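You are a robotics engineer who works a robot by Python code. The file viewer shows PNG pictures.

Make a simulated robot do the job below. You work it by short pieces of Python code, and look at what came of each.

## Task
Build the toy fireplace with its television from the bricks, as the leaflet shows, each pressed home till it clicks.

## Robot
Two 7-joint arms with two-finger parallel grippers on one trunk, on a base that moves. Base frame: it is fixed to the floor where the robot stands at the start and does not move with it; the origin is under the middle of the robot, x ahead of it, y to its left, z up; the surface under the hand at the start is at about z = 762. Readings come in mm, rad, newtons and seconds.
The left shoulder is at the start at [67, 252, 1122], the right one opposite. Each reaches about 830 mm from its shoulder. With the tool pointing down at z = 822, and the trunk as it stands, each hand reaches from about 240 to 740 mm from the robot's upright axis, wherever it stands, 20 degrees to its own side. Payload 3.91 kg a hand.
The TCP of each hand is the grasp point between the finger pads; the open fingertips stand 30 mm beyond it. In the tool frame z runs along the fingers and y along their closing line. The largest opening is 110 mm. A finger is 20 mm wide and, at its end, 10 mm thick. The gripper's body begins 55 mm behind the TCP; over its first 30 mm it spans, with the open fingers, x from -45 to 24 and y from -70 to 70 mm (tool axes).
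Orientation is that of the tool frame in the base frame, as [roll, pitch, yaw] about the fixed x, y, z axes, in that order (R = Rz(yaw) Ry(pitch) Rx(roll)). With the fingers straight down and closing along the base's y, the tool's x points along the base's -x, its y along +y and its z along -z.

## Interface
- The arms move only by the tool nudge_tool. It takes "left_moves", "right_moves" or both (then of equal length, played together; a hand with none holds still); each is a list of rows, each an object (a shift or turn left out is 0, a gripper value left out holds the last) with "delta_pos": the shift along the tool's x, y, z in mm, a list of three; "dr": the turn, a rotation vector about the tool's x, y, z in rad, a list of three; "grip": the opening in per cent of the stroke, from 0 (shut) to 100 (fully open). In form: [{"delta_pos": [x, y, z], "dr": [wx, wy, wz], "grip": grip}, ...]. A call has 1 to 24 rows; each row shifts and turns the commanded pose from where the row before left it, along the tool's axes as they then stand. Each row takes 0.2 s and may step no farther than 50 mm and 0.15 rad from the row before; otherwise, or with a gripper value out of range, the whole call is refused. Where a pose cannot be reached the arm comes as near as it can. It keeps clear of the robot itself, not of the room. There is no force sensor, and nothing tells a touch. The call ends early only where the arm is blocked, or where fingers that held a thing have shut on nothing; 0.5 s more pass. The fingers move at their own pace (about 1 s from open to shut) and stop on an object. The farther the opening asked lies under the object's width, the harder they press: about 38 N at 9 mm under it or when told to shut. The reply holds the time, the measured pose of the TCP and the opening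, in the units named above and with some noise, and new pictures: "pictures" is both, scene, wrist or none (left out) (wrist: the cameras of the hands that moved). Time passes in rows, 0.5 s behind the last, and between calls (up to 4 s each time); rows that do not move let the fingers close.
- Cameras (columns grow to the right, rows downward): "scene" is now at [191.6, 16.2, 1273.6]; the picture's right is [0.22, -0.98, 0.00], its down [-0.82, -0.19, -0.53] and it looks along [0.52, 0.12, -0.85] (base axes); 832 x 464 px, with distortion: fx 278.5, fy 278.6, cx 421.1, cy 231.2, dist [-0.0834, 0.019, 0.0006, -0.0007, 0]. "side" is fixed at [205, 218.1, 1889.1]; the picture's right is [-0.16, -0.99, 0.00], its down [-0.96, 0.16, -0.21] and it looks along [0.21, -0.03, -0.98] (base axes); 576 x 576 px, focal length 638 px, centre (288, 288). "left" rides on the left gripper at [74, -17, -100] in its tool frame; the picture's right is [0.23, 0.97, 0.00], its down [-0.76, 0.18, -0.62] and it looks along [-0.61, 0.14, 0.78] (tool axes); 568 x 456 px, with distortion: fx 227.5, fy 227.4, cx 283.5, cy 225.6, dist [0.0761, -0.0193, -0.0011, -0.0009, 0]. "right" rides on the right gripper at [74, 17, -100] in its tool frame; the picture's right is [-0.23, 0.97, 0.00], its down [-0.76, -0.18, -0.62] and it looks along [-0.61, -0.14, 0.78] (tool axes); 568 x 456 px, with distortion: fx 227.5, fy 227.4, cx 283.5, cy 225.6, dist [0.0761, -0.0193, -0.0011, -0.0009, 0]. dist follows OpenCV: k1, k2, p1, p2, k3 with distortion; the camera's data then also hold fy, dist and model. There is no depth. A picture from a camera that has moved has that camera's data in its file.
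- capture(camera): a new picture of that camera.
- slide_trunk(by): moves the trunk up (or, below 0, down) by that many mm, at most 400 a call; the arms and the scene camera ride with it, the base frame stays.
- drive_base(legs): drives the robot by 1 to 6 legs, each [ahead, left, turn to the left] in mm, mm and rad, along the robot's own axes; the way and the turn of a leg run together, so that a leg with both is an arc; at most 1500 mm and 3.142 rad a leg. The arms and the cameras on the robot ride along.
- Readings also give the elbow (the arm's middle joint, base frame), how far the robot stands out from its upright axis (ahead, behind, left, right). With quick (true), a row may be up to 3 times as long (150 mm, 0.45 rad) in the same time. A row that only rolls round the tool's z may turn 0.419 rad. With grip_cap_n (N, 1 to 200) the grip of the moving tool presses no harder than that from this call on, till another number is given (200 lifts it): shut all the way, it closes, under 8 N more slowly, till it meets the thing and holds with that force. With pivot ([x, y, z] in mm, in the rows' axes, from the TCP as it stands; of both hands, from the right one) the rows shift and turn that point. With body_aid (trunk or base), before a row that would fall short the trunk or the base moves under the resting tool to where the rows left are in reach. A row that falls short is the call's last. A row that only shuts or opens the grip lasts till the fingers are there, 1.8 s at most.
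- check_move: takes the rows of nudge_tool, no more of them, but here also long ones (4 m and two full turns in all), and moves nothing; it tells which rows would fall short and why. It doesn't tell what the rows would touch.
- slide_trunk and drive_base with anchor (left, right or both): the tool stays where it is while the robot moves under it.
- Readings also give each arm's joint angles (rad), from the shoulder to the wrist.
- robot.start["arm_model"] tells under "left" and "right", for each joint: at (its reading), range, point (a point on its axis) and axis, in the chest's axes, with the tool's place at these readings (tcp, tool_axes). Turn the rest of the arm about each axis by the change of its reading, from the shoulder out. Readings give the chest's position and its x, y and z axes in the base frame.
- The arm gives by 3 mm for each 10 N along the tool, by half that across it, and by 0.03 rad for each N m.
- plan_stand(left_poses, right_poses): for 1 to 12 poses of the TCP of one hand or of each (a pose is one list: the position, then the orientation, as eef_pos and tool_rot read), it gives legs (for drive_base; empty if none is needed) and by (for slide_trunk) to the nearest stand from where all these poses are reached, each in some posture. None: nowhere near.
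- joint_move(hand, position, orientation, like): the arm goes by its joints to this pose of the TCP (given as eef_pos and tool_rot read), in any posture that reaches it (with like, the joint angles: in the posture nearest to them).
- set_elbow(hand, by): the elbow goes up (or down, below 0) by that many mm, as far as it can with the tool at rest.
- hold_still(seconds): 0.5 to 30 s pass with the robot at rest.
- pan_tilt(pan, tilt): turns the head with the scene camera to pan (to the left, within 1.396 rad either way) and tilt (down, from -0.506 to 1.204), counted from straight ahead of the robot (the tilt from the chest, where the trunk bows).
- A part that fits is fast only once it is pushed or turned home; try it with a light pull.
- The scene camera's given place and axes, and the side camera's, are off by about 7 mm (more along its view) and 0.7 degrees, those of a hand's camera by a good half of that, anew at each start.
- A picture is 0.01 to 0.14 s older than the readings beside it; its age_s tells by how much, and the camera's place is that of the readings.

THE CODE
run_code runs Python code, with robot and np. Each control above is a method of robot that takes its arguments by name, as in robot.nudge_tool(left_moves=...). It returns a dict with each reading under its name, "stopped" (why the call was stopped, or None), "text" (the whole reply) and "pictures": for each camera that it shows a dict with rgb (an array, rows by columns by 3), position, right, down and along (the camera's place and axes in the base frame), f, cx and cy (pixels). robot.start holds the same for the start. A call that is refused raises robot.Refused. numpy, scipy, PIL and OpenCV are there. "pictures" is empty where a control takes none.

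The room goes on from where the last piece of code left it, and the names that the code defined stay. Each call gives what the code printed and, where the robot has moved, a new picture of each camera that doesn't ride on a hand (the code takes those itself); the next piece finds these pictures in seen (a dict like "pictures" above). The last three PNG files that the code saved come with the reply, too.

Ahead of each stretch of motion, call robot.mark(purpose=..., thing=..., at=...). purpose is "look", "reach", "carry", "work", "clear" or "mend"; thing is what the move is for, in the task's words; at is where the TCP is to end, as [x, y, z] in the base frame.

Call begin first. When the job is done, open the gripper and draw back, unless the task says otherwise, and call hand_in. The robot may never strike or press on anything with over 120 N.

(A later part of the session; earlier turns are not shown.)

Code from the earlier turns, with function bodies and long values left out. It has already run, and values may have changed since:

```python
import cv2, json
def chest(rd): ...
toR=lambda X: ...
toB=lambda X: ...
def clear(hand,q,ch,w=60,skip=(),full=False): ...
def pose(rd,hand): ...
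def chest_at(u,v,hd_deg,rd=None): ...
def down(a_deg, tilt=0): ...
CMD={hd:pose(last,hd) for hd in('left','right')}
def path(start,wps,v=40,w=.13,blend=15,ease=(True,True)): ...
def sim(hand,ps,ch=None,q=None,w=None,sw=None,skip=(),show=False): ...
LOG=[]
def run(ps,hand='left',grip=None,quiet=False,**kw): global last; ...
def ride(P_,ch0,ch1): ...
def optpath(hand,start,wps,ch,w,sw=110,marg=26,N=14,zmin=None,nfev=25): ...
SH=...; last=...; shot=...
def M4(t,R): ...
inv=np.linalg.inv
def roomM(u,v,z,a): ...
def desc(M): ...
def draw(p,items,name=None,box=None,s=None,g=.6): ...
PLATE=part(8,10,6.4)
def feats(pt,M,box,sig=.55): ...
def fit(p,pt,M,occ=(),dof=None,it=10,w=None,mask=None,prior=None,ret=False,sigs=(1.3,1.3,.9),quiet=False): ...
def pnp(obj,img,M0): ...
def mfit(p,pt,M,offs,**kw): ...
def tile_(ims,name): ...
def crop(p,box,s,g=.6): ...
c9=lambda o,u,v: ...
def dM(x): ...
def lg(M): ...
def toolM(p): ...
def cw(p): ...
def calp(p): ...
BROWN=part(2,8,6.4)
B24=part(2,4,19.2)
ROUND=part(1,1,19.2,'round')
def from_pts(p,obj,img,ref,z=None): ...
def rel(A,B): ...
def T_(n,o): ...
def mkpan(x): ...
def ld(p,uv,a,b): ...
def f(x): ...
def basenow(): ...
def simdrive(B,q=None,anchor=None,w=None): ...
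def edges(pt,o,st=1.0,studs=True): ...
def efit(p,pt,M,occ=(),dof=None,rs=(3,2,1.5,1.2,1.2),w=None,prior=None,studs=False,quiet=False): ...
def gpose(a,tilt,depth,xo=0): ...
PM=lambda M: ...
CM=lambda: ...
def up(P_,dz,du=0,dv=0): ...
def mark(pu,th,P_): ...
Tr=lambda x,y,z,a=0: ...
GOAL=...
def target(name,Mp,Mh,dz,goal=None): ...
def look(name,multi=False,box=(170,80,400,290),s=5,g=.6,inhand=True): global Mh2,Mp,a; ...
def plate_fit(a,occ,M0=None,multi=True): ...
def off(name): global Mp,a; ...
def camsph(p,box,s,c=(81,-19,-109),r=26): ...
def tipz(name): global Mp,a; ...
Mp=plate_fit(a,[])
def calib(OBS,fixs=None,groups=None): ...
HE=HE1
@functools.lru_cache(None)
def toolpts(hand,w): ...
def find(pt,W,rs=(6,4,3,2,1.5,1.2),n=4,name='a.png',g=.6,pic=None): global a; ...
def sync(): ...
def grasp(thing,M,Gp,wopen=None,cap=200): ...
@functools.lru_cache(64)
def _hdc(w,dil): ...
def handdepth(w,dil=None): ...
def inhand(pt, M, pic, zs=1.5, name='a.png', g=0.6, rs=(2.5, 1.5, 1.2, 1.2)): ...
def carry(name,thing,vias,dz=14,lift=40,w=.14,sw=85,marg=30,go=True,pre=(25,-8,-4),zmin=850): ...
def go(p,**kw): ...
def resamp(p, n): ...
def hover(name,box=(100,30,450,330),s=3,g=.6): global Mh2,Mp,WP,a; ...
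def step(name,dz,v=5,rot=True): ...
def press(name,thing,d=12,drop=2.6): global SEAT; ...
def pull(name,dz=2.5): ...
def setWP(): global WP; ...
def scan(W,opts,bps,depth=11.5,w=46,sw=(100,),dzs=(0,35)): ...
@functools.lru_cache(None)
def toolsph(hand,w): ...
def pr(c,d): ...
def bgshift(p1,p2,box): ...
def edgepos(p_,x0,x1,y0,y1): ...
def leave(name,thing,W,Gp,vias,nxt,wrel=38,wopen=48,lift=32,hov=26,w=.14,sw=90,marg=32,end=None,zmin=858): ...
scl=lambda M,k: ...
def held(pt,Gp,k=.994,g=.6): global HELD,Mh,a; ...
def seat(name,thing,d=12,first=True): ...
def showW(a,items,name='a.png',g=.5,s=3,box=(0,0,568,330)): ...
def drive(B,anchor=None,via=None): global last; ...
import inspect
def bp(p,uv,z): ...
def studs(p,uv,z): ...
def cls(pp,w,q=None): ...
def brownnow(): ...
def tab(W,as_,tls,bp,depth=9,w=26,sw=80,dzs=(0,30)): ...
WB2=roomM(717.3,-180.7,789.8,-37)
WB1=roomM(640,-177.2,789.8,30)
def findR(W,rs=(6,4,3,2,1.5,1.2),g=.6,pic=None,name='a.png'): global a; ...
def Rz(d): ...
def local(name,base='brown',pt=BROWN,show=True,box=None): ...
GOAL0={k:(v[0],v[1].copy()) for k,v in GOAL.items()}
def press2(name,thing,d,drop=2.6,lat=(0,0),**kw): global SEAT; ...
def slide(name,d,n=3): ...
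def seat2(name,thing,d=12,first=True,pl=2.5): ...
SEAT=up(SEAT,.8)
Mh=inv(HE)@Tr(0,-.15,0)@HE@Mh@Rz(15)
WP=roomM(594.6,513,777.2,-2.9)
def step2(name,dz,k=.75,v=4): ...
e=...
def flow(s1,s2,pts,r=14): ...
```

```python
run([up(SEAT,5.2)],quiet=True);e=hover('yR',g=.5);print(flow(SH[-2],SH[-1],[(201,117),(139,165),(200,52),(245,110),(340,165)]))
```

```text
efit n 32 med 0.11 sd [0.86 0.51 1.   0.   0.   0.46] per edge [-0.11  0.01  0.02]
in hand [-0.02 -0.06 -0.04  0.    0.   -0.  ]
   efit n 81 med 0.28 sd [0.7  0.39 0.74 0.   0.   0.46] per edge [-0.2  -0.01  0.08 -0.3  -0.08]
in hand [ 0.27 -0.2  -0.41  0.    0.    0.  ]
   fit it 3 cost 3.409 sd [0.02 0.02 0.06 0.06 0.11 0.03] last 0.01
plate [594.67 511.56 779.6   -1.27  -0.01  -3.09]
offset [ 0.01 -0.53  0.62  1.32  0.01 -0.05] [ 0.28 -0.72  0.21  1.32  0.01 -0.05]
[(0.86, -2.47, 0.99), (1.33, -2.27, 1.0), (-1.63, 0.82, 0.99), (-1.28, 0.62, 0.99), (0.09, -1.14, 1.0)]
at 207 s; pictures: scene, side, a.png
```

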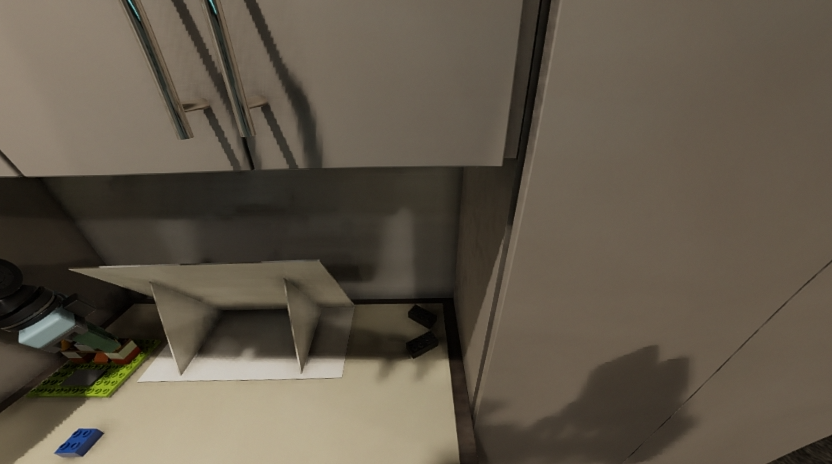

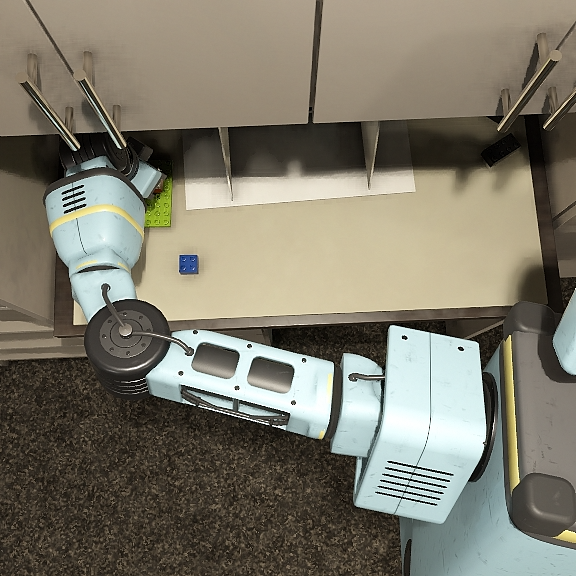

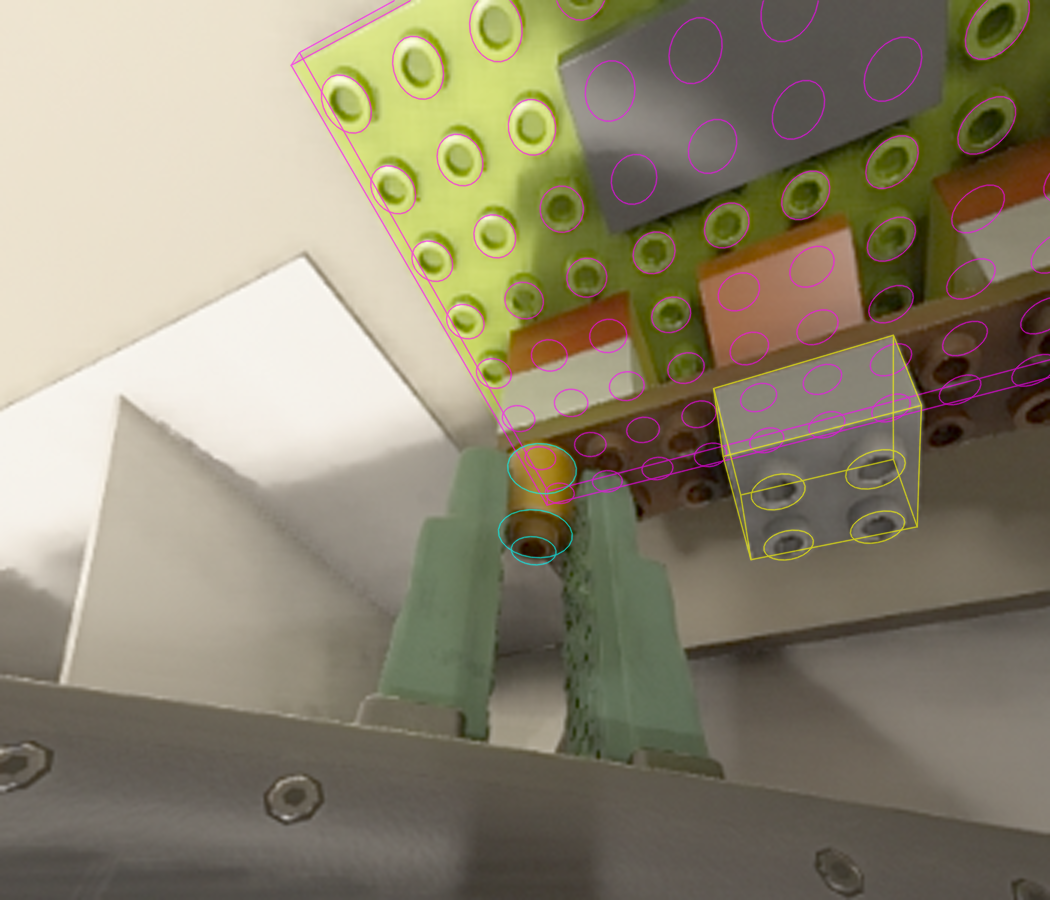

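```python
WP=roomM(594.8,512.3,777.2,-3.1)
GK1=gpose(-90,0,13)
B4=(46,-425,-14.5)
endp=(toB([520,400,882]),down(-45,10))
do,q=leave('yR','second yellow candle',WB1,GK1,[],'first black brick',wrel=25,wopen=46,lift=40,sw=75,marg=40,zmin=875,end=endp)
pp=inspect.getclosurevars(do).nonlocals['p'];cls(pp,46)
q2=simdrive(B4,q,w=46);ch2=chest_at(*B4);e2=ride(endp,chest(last),ch2);print(toR(e2[0]))
hv=up(PM(WB1@GK1),29);o=optpath('left',e2,[up(hv,18,-8,8)],ch2,46,sw=80,marg=35,N=8,zmin=852);p2=path(e2,o+[hv],v=42,blend=10)
q3=sim('left',p2+[PM(WB1@GK1)],ch=ch2,q=q2,w=46,show=True);print(sorted(clear('left',q3,ch2,46,full=True))[:4])
```

```text
n 6 worst (36.6, 'panel', 'motor', 1) bad [] q [ 1.38  1.88 -1.26  1.74  1.84 -1.06 -0.72] sw 68
[[594. 589. 559. 537. 525. 520.]
 [461. 464. 463. 432. 410. 400.]
 [874. 894. 886. 883. 882. 882.]]
[(38, 'panel', 'motor'), (37, 'panel', 'motor'), (56, 'panel', 'motor'), (49, 'panel', 'motor'), (50, 'panel', 'motor'), (54, 'panel', 'motor')]
drive (54.283683526891146, 'panel', 'motor', np.float64(0.0)) (159.99759074952084, 'right', 'wrist', np.float64(0.0)) bad 0
[515.06 101.12 882.  ]
0 True [ 1.37  1.87 -1.23  1.78  1.8  -1.07 -0.66] 69 (59.08867340835138, 'strut', 'tip')
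1 True [ 1.36  1.84 -1.19  1.85  1.72 -1.1  -0.56] 71 (52.06330549943539, 'strut', 'tip')
2 True [ 1.35  1.77 -1.12  1.92  1.62 -1.16 -0.43] 75 (42.037453293249314, 'strut', 'tip')
3 True [ 1.35  1.67 -1.07  1.97  1.53 -1.25 -0.32] 80 (36.74329742460902, 'panel', 'body')
4 True [ 1.37  1.55 -1.03  1.98  1.46 -1.35 -0.24] 85 (33.88285459803399, 'panel', 'wrist')
5 True [ 1.39  1.41 -1.    1.94  1.4  -1.46 -0.2 ] 91 (39.23701689167643, 'panel', 'wrist')
6 True [ 1.43  1.27 -1.01  1.86  1.36 -1.54 -0.2 ] 96 (43.54867774289791, 'panel', 'fore')
7 True [ 1.46  1.13 -1.02  1.75  1.32 -1.6  -0.23] 100 (38.57504367990737, 'panel', 'fore')
8 True [ 1.48  1.05 -1.04  1.68  1.3  -1.61 -0.25] 102 (32.68658869701878, 'right', 'wrist')
9 True [ 1.47  1.03 -1.05  1.65  1.28 -1.6  -0.25] 102 (27.65114441602819, 'right', 'wrist')
10 True [ 1.43  1.01 -1.07  1.62  1.25 -1.54 -0.27] 101 (27.570718702293902, 'right', 'wrist')
n 11 worst (27.6, 'right', 'wrist', 10) bad [] q [ 1.43  1.01 -1.07  1.62  1.25 -1.54 -0.27] sw 101
[(27.570718702293902, 'right', 'wrist'), (49.24566065055048, 'panel', 'fore'), (91.50604673681647, 'strut', 'fore'), (99.7956157092932, 'table', 'body')]
at 207 s; pictures: none, as the robot has not moved
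```

```python
do();drive(B4)
hv=up(PM(WB1@GK1),29);o=optpath('left',CMD['left'],[up(hv,18,-8,8)],chest(last),46,sw=80,marg=35,N=8,zmin=852);p2=path(CMD['left'],o+[hv],v=42,blend=10)
q3=sim('left',p2+[PM(WB1@GK1)],w=46);cls(p2,46)
a=shot('left',3);showW(a,[(B24,WB1),(B24,WB2)],box=(0,0,568,400),s=2)
```

```text
t 209.0 stop None room [520.99 399.03 881.4 ] err [ 0.99 -0.97 -0.6 ] [0.02 0.6  0.  ] w 46.1 
 q [1.436, 1.873, -1.297, 1.744, 1.808, -1.094, -0.705] sw 70 (55.52913633883074, 'panel', 'motor') base [36.7, -131.8, -0.367] chest [78.8, -151.0, 1130.8]
t 212.4 stop None room [515.29 105.52 881.  ] err [-1.78  0.72 -0.63] [0.12 0.59 0.08] w 46.1 
 q [1.438, 1.871, -1.297, 1.742, 1.81, -1.096, -0.707] sw 70 (62.121386244277346, 'strut', 'tip') base [-1.8, -426.1, -0.369] chest [41.8, -443.6, 1130.9]
[  47.19 -423.48  -14.54]
n 11 worst (27.8, 'right', 'wrist', 10) bad [] q [ 1.48  1.02 -1.13  1.62  1.27 -1.51 -0.25] sw 99
[(59, 'strut', 'tip'), (52, 'strut', 'tip'), (42, 'strut', 'tip'), (37, 'panel', 'body'), (34, 'panel', 'wrist'), (39, 'panel', 'wrist'), (43, 'panel', 'fore'), (38, 'panel', 'fore'), (33, 'right', 'wrist'), (28, 'right', 'wrist')]
at 212 s; pictures: scene, side, a.png
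```

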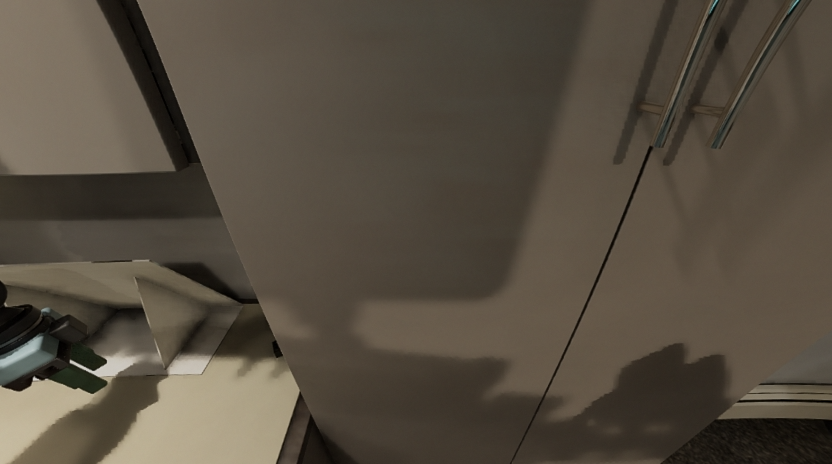

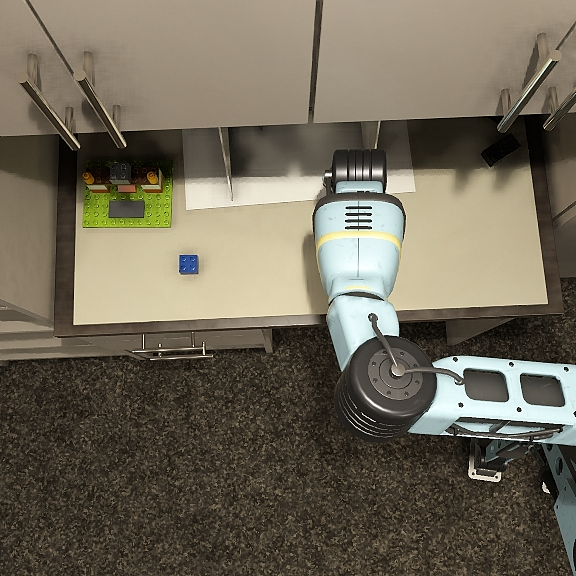

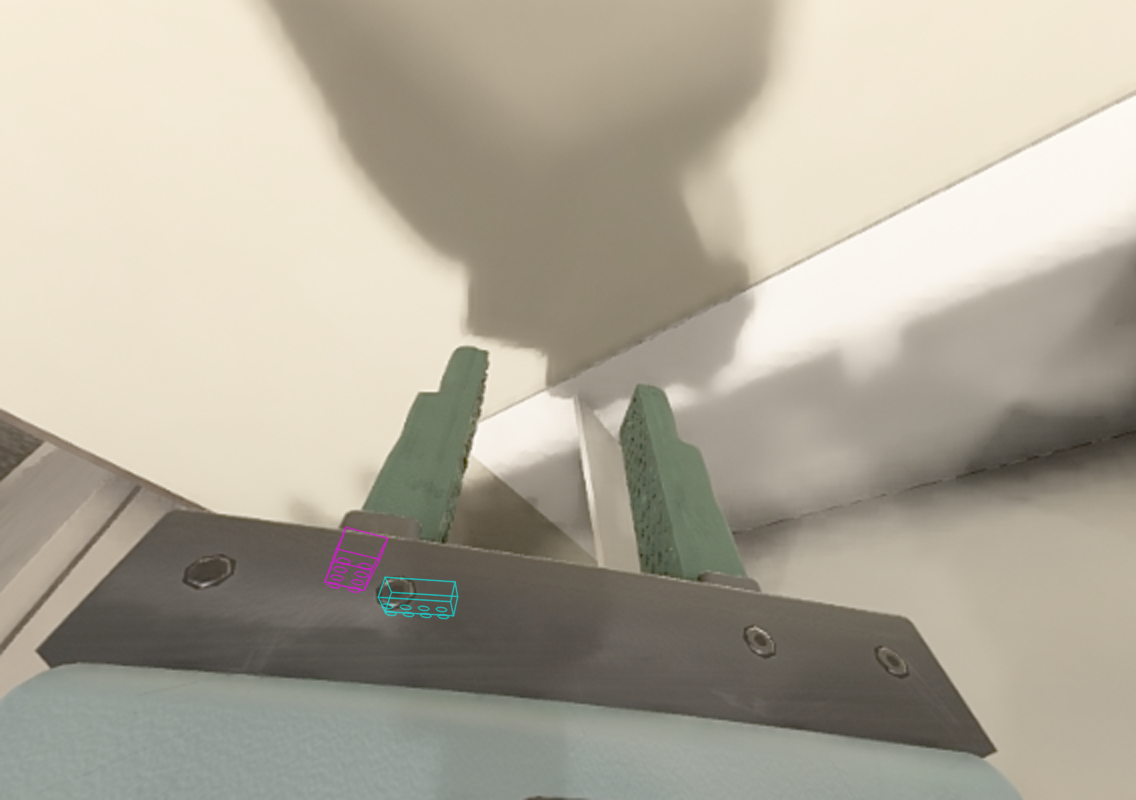

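```python
go(p2);sync();Ms=find(B24,WB1,g=.4);aK=a
M2s=find(B24,WB2,g=.4,pic=aK,name='b.png',rs=(4,3,2,1.5,1.2))
```

```text
t 214.7 stop None room [ 638.27 -178.72  831.9 ] err [-1.73 -1.52 -3.9 ] [0.21 0.74 0.07] w 46.1 
 q [1.525, 1.031, -1.133, 1.653, 1.306, -1.573, -0.234] sw 100 (25.25123349606926, 'right', 'wrist') base [-1.8, -426.3, -0.369] chest [41.8, -443.6, 1130.5]
   efit n 317 med 0.30 sd [0.07 0.09 0.   0.   0.   0.17] per edge [-0.19  0.01 -0.08  0.01 -0.52  0.08 -0.42  0.49 -0.01]
fixed z [ 642.34 -176.21  789.8     0.      0.     30.09]
edge    [ 642.85 -176.76  787.34    0.      0.     29.88]
   fit it 4 cost 1.560 sd [0.06 0.1  0.24 0.   0.   0.12] last 0.01
photo   [ 642.12 -176.43  789.39    0.      0.     29.8 ]
   efit n 97 med 0.10 sd [0.32 0.14 0.   0.   0.   0.85] per edge [-0.09  0.19  0.01 -0.   -0.51 -0.01  0.09]
fixed z [ 720.97 -179.04  789.8     0.      0.    -37.31]
edge    [ 723.06 -179.38  787.56    0.      0.    -37.08]
   fit it 6 cost 1.601 sd [0.75 0.37 0.8  0.   0.   0.51] last 0.01
photo   [ 722.54 -179.34  788.11    0.      0.    -37.3 ]
at 215 s; pictures: scene, side, a.png, b.png
```

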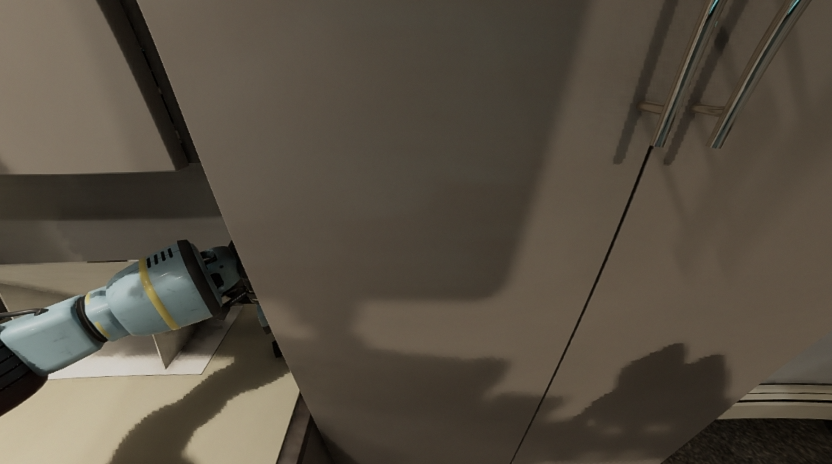

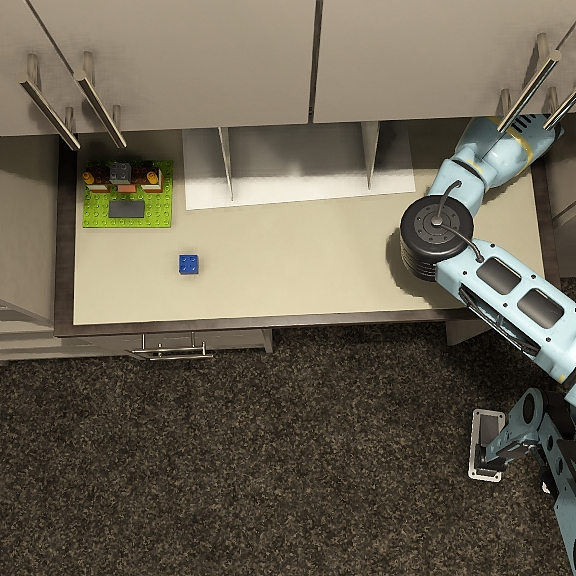

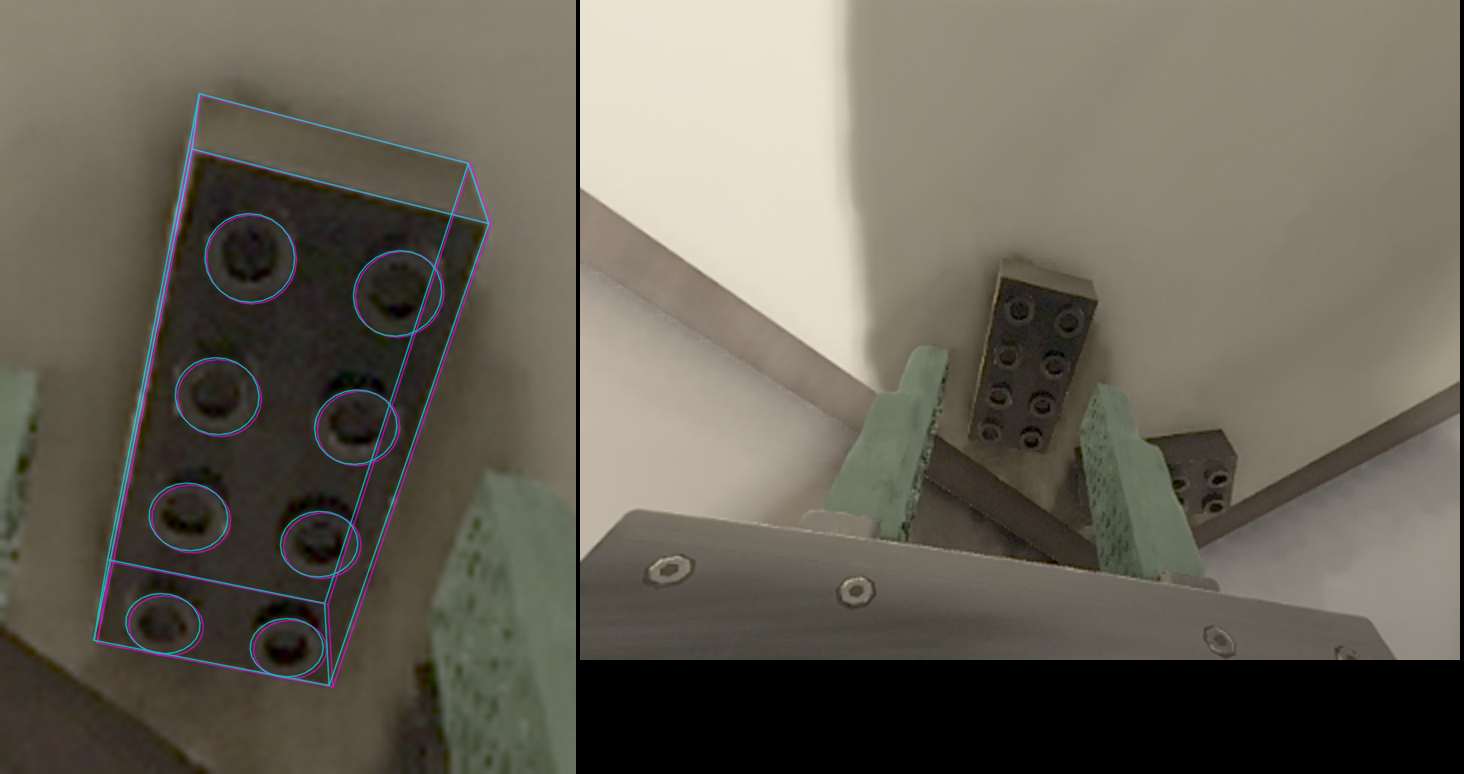

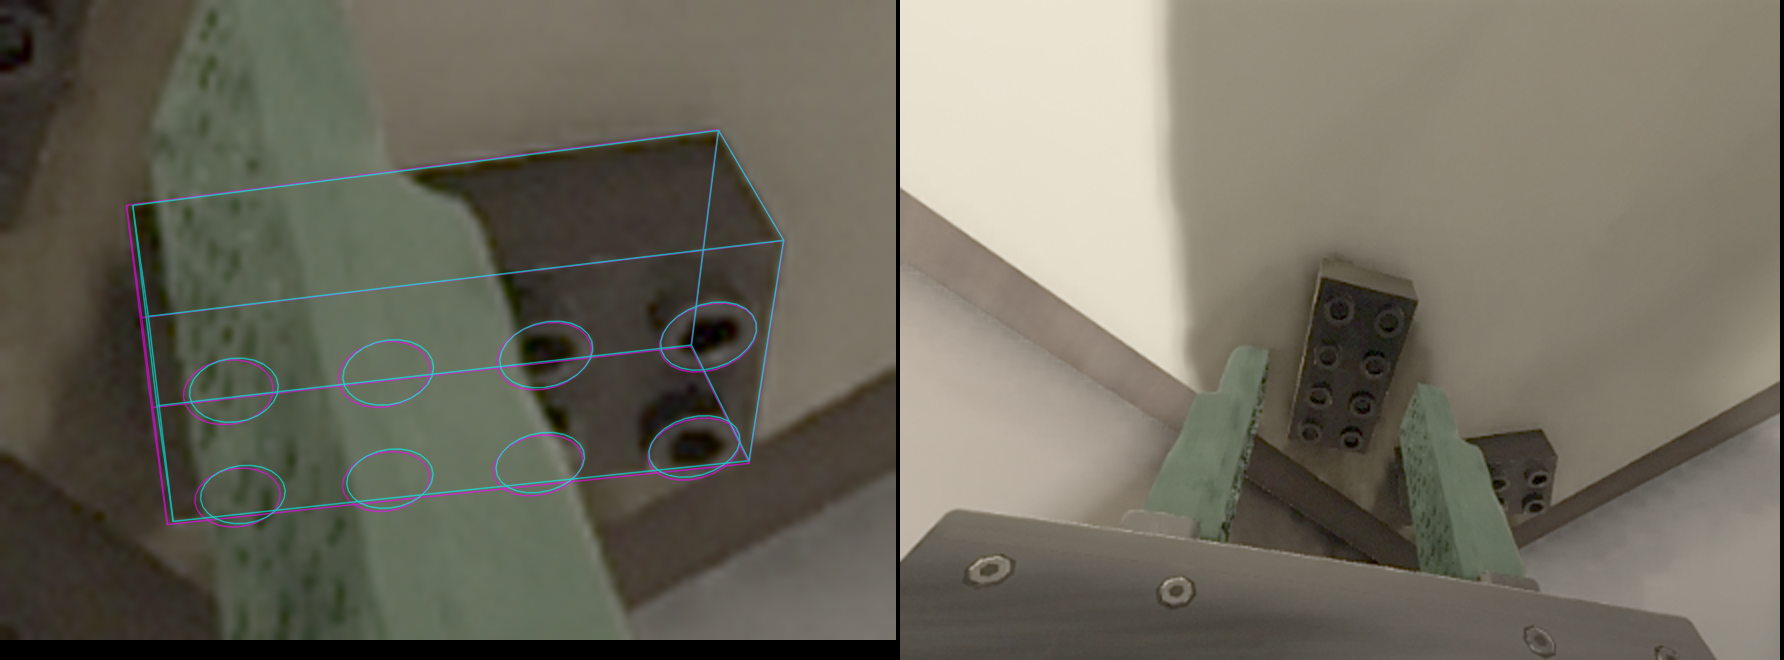

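```python
WB2=roomM(720.3,-179.3,789.8,-37.2)
grasp('first black brick',Ms[2],GK1); held(B24,GK1,g=.4);sync()
Mf=fit(a,B24,Mh,dof=[0,1,2,5],sigs=(),it=15);print('photo vs Mh',rel(Mh,Mf));print(desc(cw(a)@Mh),desc(M4(*pose(last,'left'))@HE@Mh))
s0=up(CMD['left'],45,-3,3)
endp=(toB([505,-80,880]),down(-68,0))
o=optpath('left',s0,[endp],chest(last),31,sw=90,marg=34,zmin=852,N=6);p=path(CMD['left'],[s0]+o,v=42,blend=10);q=cls(p,31);print(q,np.array([toR(t) for t,_ in p]).round().T)
B5=(52,-122,-14.5)
q2=simdrive(B5,q,w=31)
```

```text
grasp at [ 640.77 -177.9   805.8 ] [  2.49   0.82 -26.1 ] [-0.16 -0.66  0.33]
n 4 worst (27.6, 'right', 'wrist', 0) bad [] q [ 1.48  1.02 -1.14  1.63  1.28 -1.5  -0.25] sw 98
t 216.5 stop None room [ 640.87 -175.91  806.4 ] err [0.1  1.99 0.6 ] [0.19 0.55 0.2 ] w 30.7 
 q [1.484, 1.019, -1.141, 1.618, 1.276, -1.508, -0.262] sw 99 (28.17548562700017, 'right', 'wrist') base [-1.8, -426.3, -0.369] chest [41.7, -443.6, 1130.5]
   efit n 183 med 0.20 sd [0.13 0.22 0.56 0.   0.   0.25] per edge [ 0.4  0.  -0.3 -0.1 -0.1 -0.   0.2  0.1]
in hand [ 0.19 -0.91 -1.75 -0.    0.   -0.24]
   efit n 575 med 0.31 sd [0.1  0.18 0.37 0.   0.   0.2 ] per edge [-0.02 -0.03 -0.3  -0.13  0.02 -0.02  0.33  0.23 -0.15 -0.11 -0.02 -0.31]
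in hand [ 0.04 -0.68 -1.09  0.    0.   -0.34]
vs plan [-0.06 -0.21 -0.39  0.    0.   -0.34] tip corners [-12.61 -12.61]
   fit it 4 cost 1.539 sd [0.06 0.1  0.19 0.   0.   0.13] last 0.01
photo vs Mh [-0.13 -0.04  0.13 -0.    0.    0.17]
[ 641.77 -176.53  789.79   -0.1    -0.16   29.24] [ 640.93 -176.15  789.01   -0.11    0.03   29.13]
[(31, 'right', 'motor'), (36, 'right', 'motor'), (42, 'panel', 'fore'), (59, 'panel', 'fore'), (61, 'panel', 'wrist'), (68, 'panel', 'wrist'), (73, 'panel', 'wrist')]
[ 1.4   1.6  -1.09  2.16  1.48 -1.41 -0.37] [[ 640.  634.  603.  570.  537.  515.  505.]
 [-175. -170. -149. -125. -102.  -87.  -80.]
 [ 823.  849.  859.  866.  873.  878.  880.]]
drive (48.580714265454304, 'panel', 'wrist', np.float64(1.0)) (158.47904689691097, 'right', 'wrist', np.float64(1.0)) bad 0
at 217 s; pictures: scene, side, a.png
```

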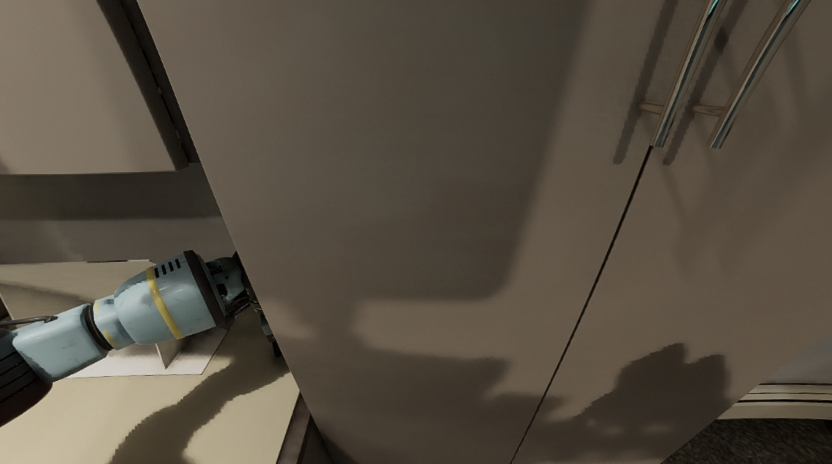

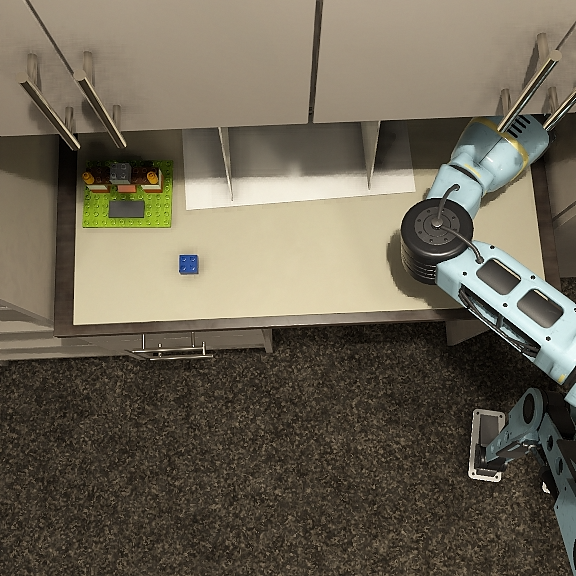

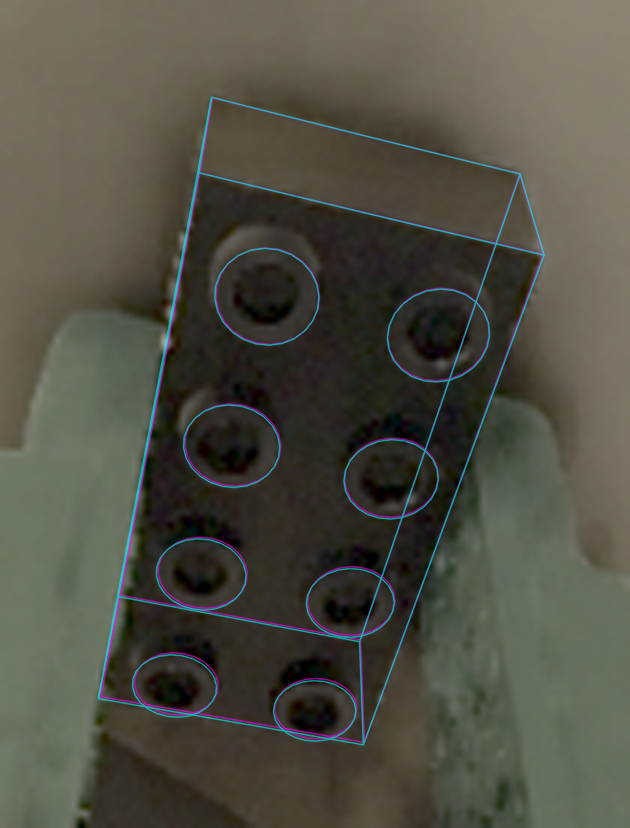

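```python
Mh=Mf;HELD=HE@Mh
mark('carry','first black brick',PM(WP@GOAL['black1'][1]@inv(HELD)))
go(p);sync();drive(B5)
p=carry('black1','first black brick',[(toB([515,440,900]),down(-85,0))],lift=0,sw=80,marg=32,pre=(13,-28,-3),zmin=880);q=cls(p,31)
print(sorted(clear('left',q,chest(last),31,full=True))[:4])
```

```text
t 218.5 stop None room [506.86 -81.79 879.9 ] err [ 1.86 -1.79 -0.1 ] [0.32 0.46 0.26] w 30.7 
 q [1.403, 1.583, -1.087, 2.152, 1.484, -1.429, -0.361] sw 84 (72.49172752815598, 'panel', 'wrist') base [-1.8, -426.3, -0.369] chest [41.8, -443.7, 1130.8]
t 221.6 stop None room [509.25 229.05 880.  ] err [-0.39 -0.04 -0.6 ] [0.37 0.32 0.04] w 30.7 
 q [1.403, 1.583, -1.087, 2.152, 1.482, -1.429, -0.361] sw 84 (47.96577828561959, 'panel', 'wrist') base [36.7, -118.4, -0.36] chest [82.5, -138.3, 1131.7]
[  50.07 -113.4   -14.03]
n 10 worst (24.7, 'panel', 'body', 5) bad [] q [ 1.48  1.44 -1.    0.99  1.51 -1.52 -1.85] sw 91
n 1 worst (26.5, 'left', 'cam', 0) bad [] q [ 1.45  1.43 -1.02  0.98  1.53 -1.49 -1.85] sw 90
[[511. 513. 517. 521. 527. 538. 557. 580. 601. 611.]
 [245. 275. 315. 356. 395. 434. 469. 501. 510. 512.]
 [881. 883. 886. 889. 892. 896. 900. 903. 896. 892.]]
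[(48, 'panel', 'wrist'), (48, 'panel', 'wrist'), (47, 'panel', 'body'), (42, 'panel', 'body'), (35, 'panel', 'body'), (25, 'panel', 'body'), (32, 'panel', 'motor'), (37, 'left', 'cam'), (28, 'left', 'cam'), (27, 'left', 'cam')]
[(26.546157499857827, 'left', 'cam'), (55.02495083007878, 'panel', 'fore'), (70.6180948323015, 'cab', 'fore'), (97.6656013996245, 'strut', 'fore')]
at 222 s; pictures: scene, side
```

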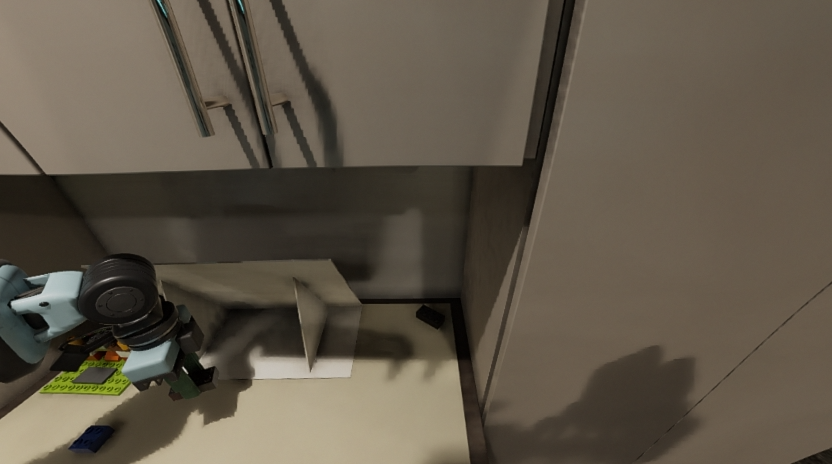

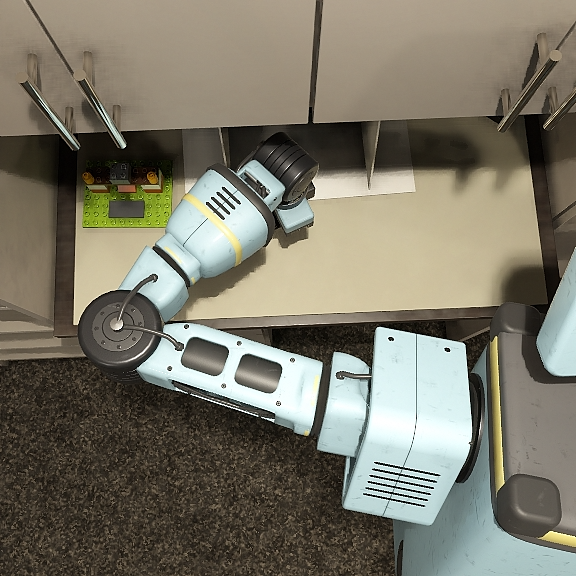

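```python
p=carry('black1','first black brick',[(toB([505,440,900]),down(-85,0))],lift=0,sw=80,marg=42,pre=(13,-28,-3),zmin=880);q=cls(p,31)
go(p);sync();e=hover('black1',box=(60,0,500,330),g=.5);local('black1',box=(160,0,400,300))
Mf=fit(a,B24,Mh,dof=[0,1,2,5],sigs=(),it=15);print('photo vs Mh',rel(Mh,Mf))
```

```text
n 10 worst (26.5, 'left', 'cam', 9) bad [] q [ 1.48  1.44 -1.    0.99  1.51 -1.52 -1.85] sw 91
n 1 worst (26.5, 'left', 'cam', 0) bad [] q [ 1.45  1.43 -1.01  0.98  1.53 -1.49 -1.85] sw 90
[[509. 510. 511. 513. 517. 530. 553. 579. 600. 611.]
 [245. 276. 317. 358. 399. 437. 470. 501. 510. 512.]
 [881. 883. 885. 887. 890. 895. 900. 903. 897. 892.]]
[(49, 'panel', 'wrist'), (51, 'panel', 'wrist'), (53, 'panel', 'body'), (50, 'panel', 'body'), (44, 'panel', 'body'), (34, 'panel', 'body'), (36, 'panel', 'motor'), (37, 'left', 'cam'), (28, 'left', 'cam'), (27, 'left', 'cam')]
t 224.1 stop None room [610.54 509.05 891.3 ] err [-0.89 -2.65 -0.26] [0.61 0.34 0.14] w 30.7 
 q [1.487, 1.435, -1.016, 0.991, 1.508, -1.529, -1.843] sw 91 (29.130250590223795, 'left', 'cam') base [36.6, -118.7, -0.36] chest [82.2, -138.2, 1132.9]
   efit n 184 med 0.11 sd [0.09 0.19 0.33 0.   0.   0.19] per edge [-0.02  0.2  -0.1   0.1   0.11 -0.1   0.06 -0.13]
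in hand [ 0.07 -0.01 -0.25  0.    0.   -0.29]
   efit n 577 med 0.20 sd [0.06 0.16 0.24 0.   0.   0.13] per edge [-0.1   0.11 -0.09  0.09  0.09 -0.01  0.1  -0.06 -0.25 -0.41 -0.2   0.19]
in hand [ 0.03  0.02 -0.15 -0.    0.   -0.34]
   fit it 2 cost 3.116 sd [0.03 0.03 0.11 0.1  0.16 0.03] last 0.00
plate [596.46 510.63 777.6   -0.1   -0.2   -2.97]
offset [-0.   -1.87 13.82  0.33  0.72 -0.13] [ 0.02 -1.84 13.67  0.33  0.72 -0.46]
  via brown [ 0.38 -1.63 13.82  0.33  0.72 -0.25]
  via brown [ 0.91 -1.49 13.82  0.33  0.72  0.94]
   fit it 6 cost 2.353 sd [0.04 0.13 0.15 0.   0.   0.07] last 0.00
photo vs Mh [-0.01 -0.28 -0.67 -0.    0.   -0.08]
at 224 s; pictures: scene, side, a.png, b.png
```

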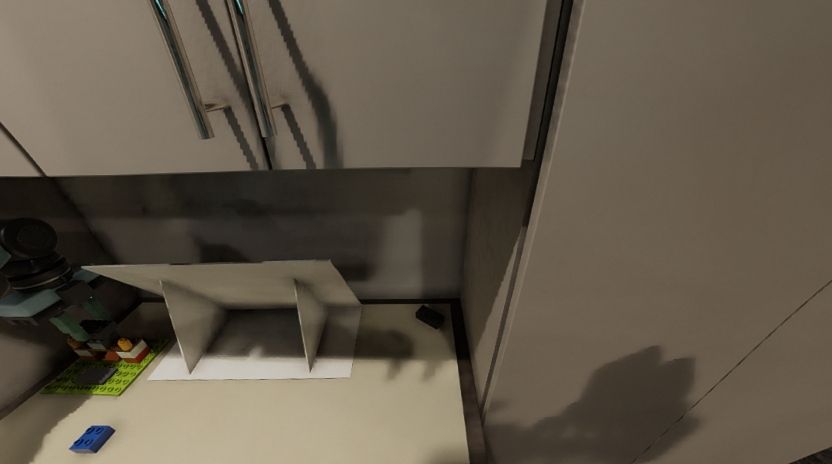

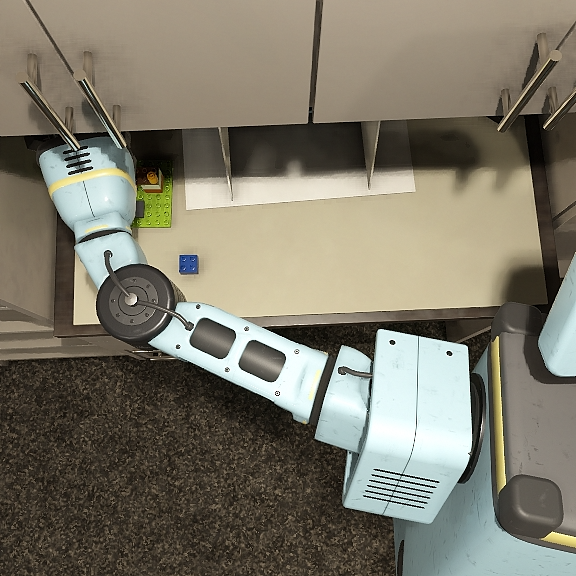

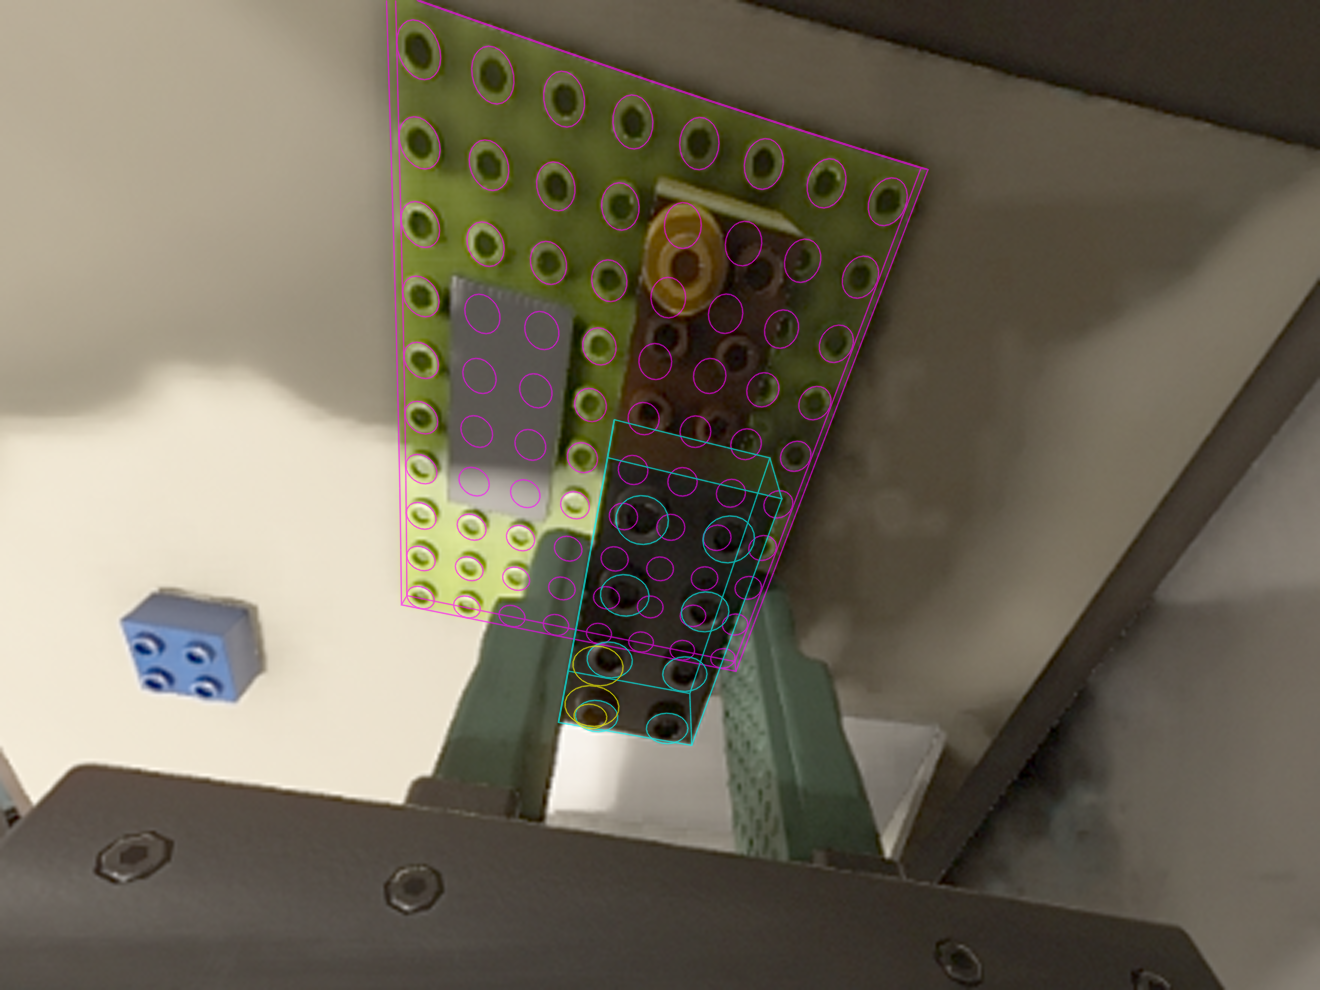

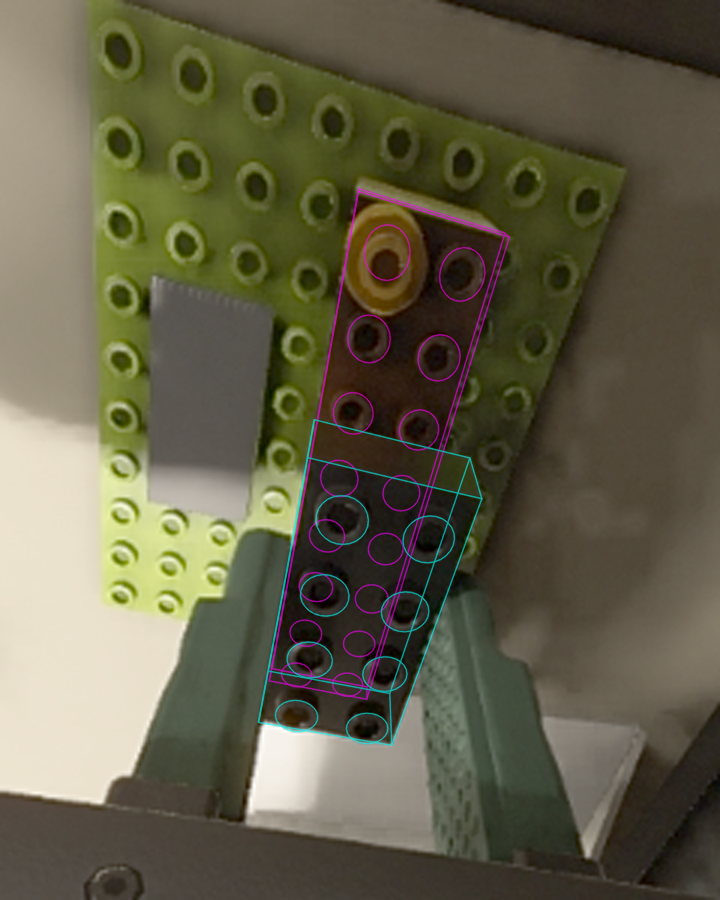

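```python
for n in('brown','grey','black1','yL'):GOAL[n]=(GOAL0[n][0],Tr(.2,-.15,-.3)@GOAL0[n][1])
Mh=Mh@Tr(0,-.08,-.2)@Rz(-.15);WP=roomM(596,511,777.2,-3)
e=step('black1',6.8,v=8);e=step2('black1',1.9);local('black1',box=(160,0,400,300))
```

```text
fit it 2 cost 3.189 sd [0.03 0.03 0.11 0.09 0.16 0.03] last 0.01
plate [597.09 510.36 777.43  -0.08  -0.23  -2.9 ]
offset [ 0.72  0.52  8.15 -0.14 -0.12 -0.32] tcp [611.34 510.85 886.1 ]
   fit it 2 cost 3.183 sd [0.03 0.03 0.1  0.09 0.15 0.03] last 0.01
plate [597.37 511.19 777.5   -0.06  -0.31  -2.86]
offset [ 0.96  0.42  3.45 -0.09  0.01 -0.32] tcp [611.24 511.65 881.8 ]
  via brown [ 0.27  0.52  3.45 -0.09  0.01 -0.97]
  via brown [ 1.37  0.67  3.45 -0.09  0.01  0.74]
at 226 s; pictures: scene, side, b.png
```

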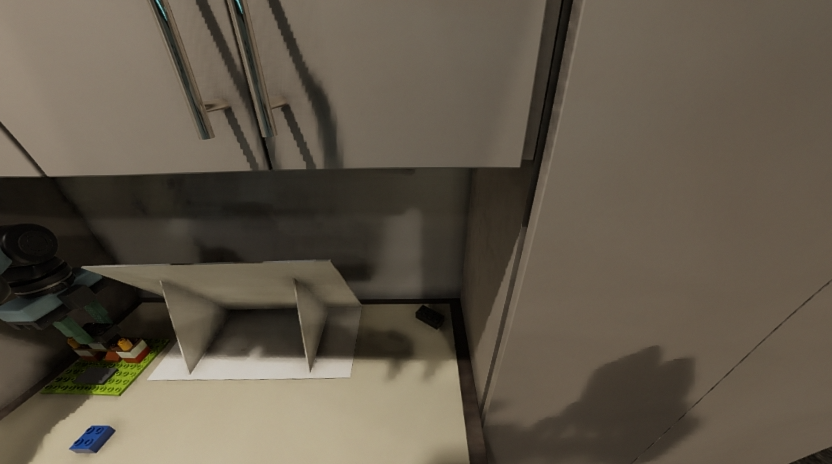

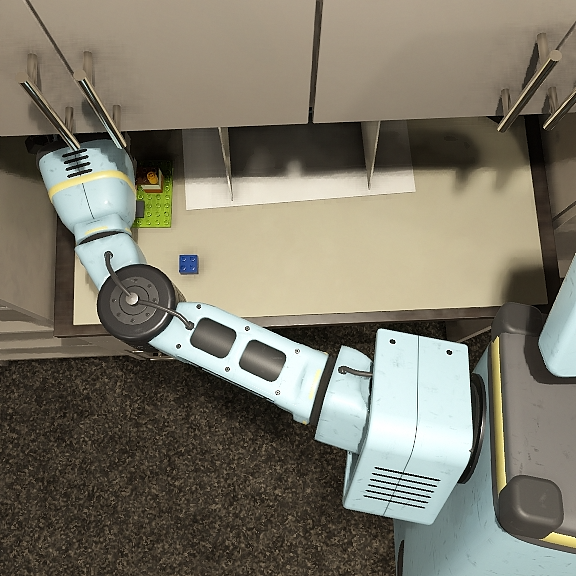

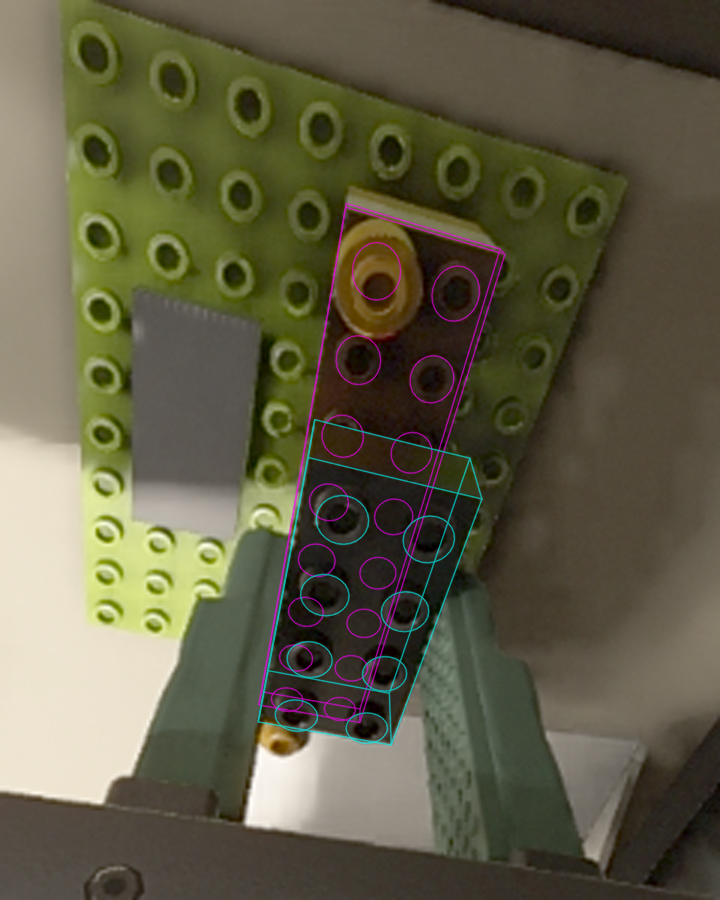

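```python
e=slide('black1',(-1.6,-1.1,0),n=2);print(flow(SH[-2],SH[-1],[(115,215),(355,255),(195,100),(290,70)]))
```

```text
fit it 3 cost 3.192 sd [0.03 0.03 0.1  0.09 0.15 0.03] last 0.00
plate [595.83 511.78 778.13  -0.13  -0.25  -3.1 ]
offset [ 0.03 -0.88  2.85  0.07 -0.13 -0.13] tcp [611.11 511.03 881.4 ]
[(0.25, 0.15, 1.0), (0.21, 0.31, 0.99), (0.71, -1.51, 0.93), (2.11, -1.71, 0.99)]
at 227 s; pictures: scene, side
```

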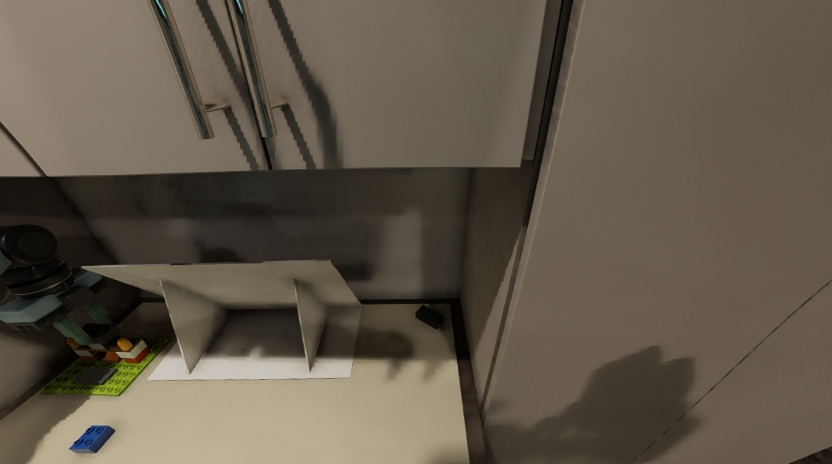

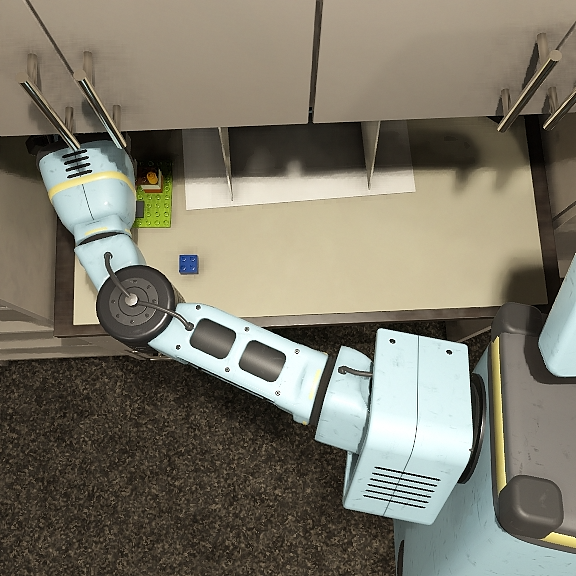

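```python
z1=e[2];e=press2('black1','first black brick',12,drop=2.6,lat=(.3,.1),g=.5);print('drop',z1-e[2])
if z1-e[2]>2.6:
    z2=e[2];e=pull('black1',3.6);print('pull moved it by',e[2]-z2)
    draw(a,[(PLATE,Mp),(B24,Mp@GOAL['black1'][1])],'b.png',box=(60,0,460,300),s=3,g=.5)
```

```text
efit n 184 med 0.11 sd [0.09 0.21 0.34 0.   0.   0.19] per edge [-0.02  0.1   0.    0.1   0.01 -0.11  0.11 -0.09]
in hand [ 0.08  0.06 -0.07  0.    0.   -0.17]
   efit n 577 med 0.20 sd [0.06 0.17 0.25 0.   0.   0.13] per edge [-0.1   0.11 -0.09  0.1   0.   -0.    0.2   0.   -0.1  -0.3  -0.2  -0.1 ]
in hand [ 0.05  0.08  0.02  0.    0.   -0.2 ]
   fit it 1 cost 3.191 sd [0.03 0.03 0.09 0.08 0.13 0.03] last 0.01
plate [596.79 511.71 777.17  -0.    -0.11  -3.08]
offset [-0.25 -0.63 -0.63 -0.18 -0.46 -0.13] [-0.2  -0.55 -0.62 -0.18 -0.46 -0.32]
drop 3.4797187796368547
   efit n 184 med 0.15 sd [0.09 0.23 0.36 0.   0.   0.19] per edge [ 0.01  0.32  0.02  0.09  0.   -0.1   0.1   0.  ]
in hand [ 0.08  0.02 -0.12 -0.    0.   -0.11]
   efit n 577 med 0.20 sd [0.06 0.19 0.27 0.   0.   0.13] per edge [ 0.    0.3  -0.    0.11  0.    0.    0.2   0.05 -0.15 -0.3  -0.2  -0.2 ]
in hand [ 0.04  0.06 -0.04 -0.    0.   -0.16]
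   fit it 1 cost 3.162 sd [0.03 0.02 0.09 0.08 0.13 0.03] last 0.01
plate [595.71 511.07 781.15  -0.01  -0.06  -3.09]
offset [ 0.   -0.62 -0.66 -0.21 -0.22 -0.14] [ 0.04 -0.56 -0.7  -0.21 -0.22 -0.3 ]
pull moved it by -0.022697689769586304
at 229 s; pictures: scene, side, a.png, b.png
```

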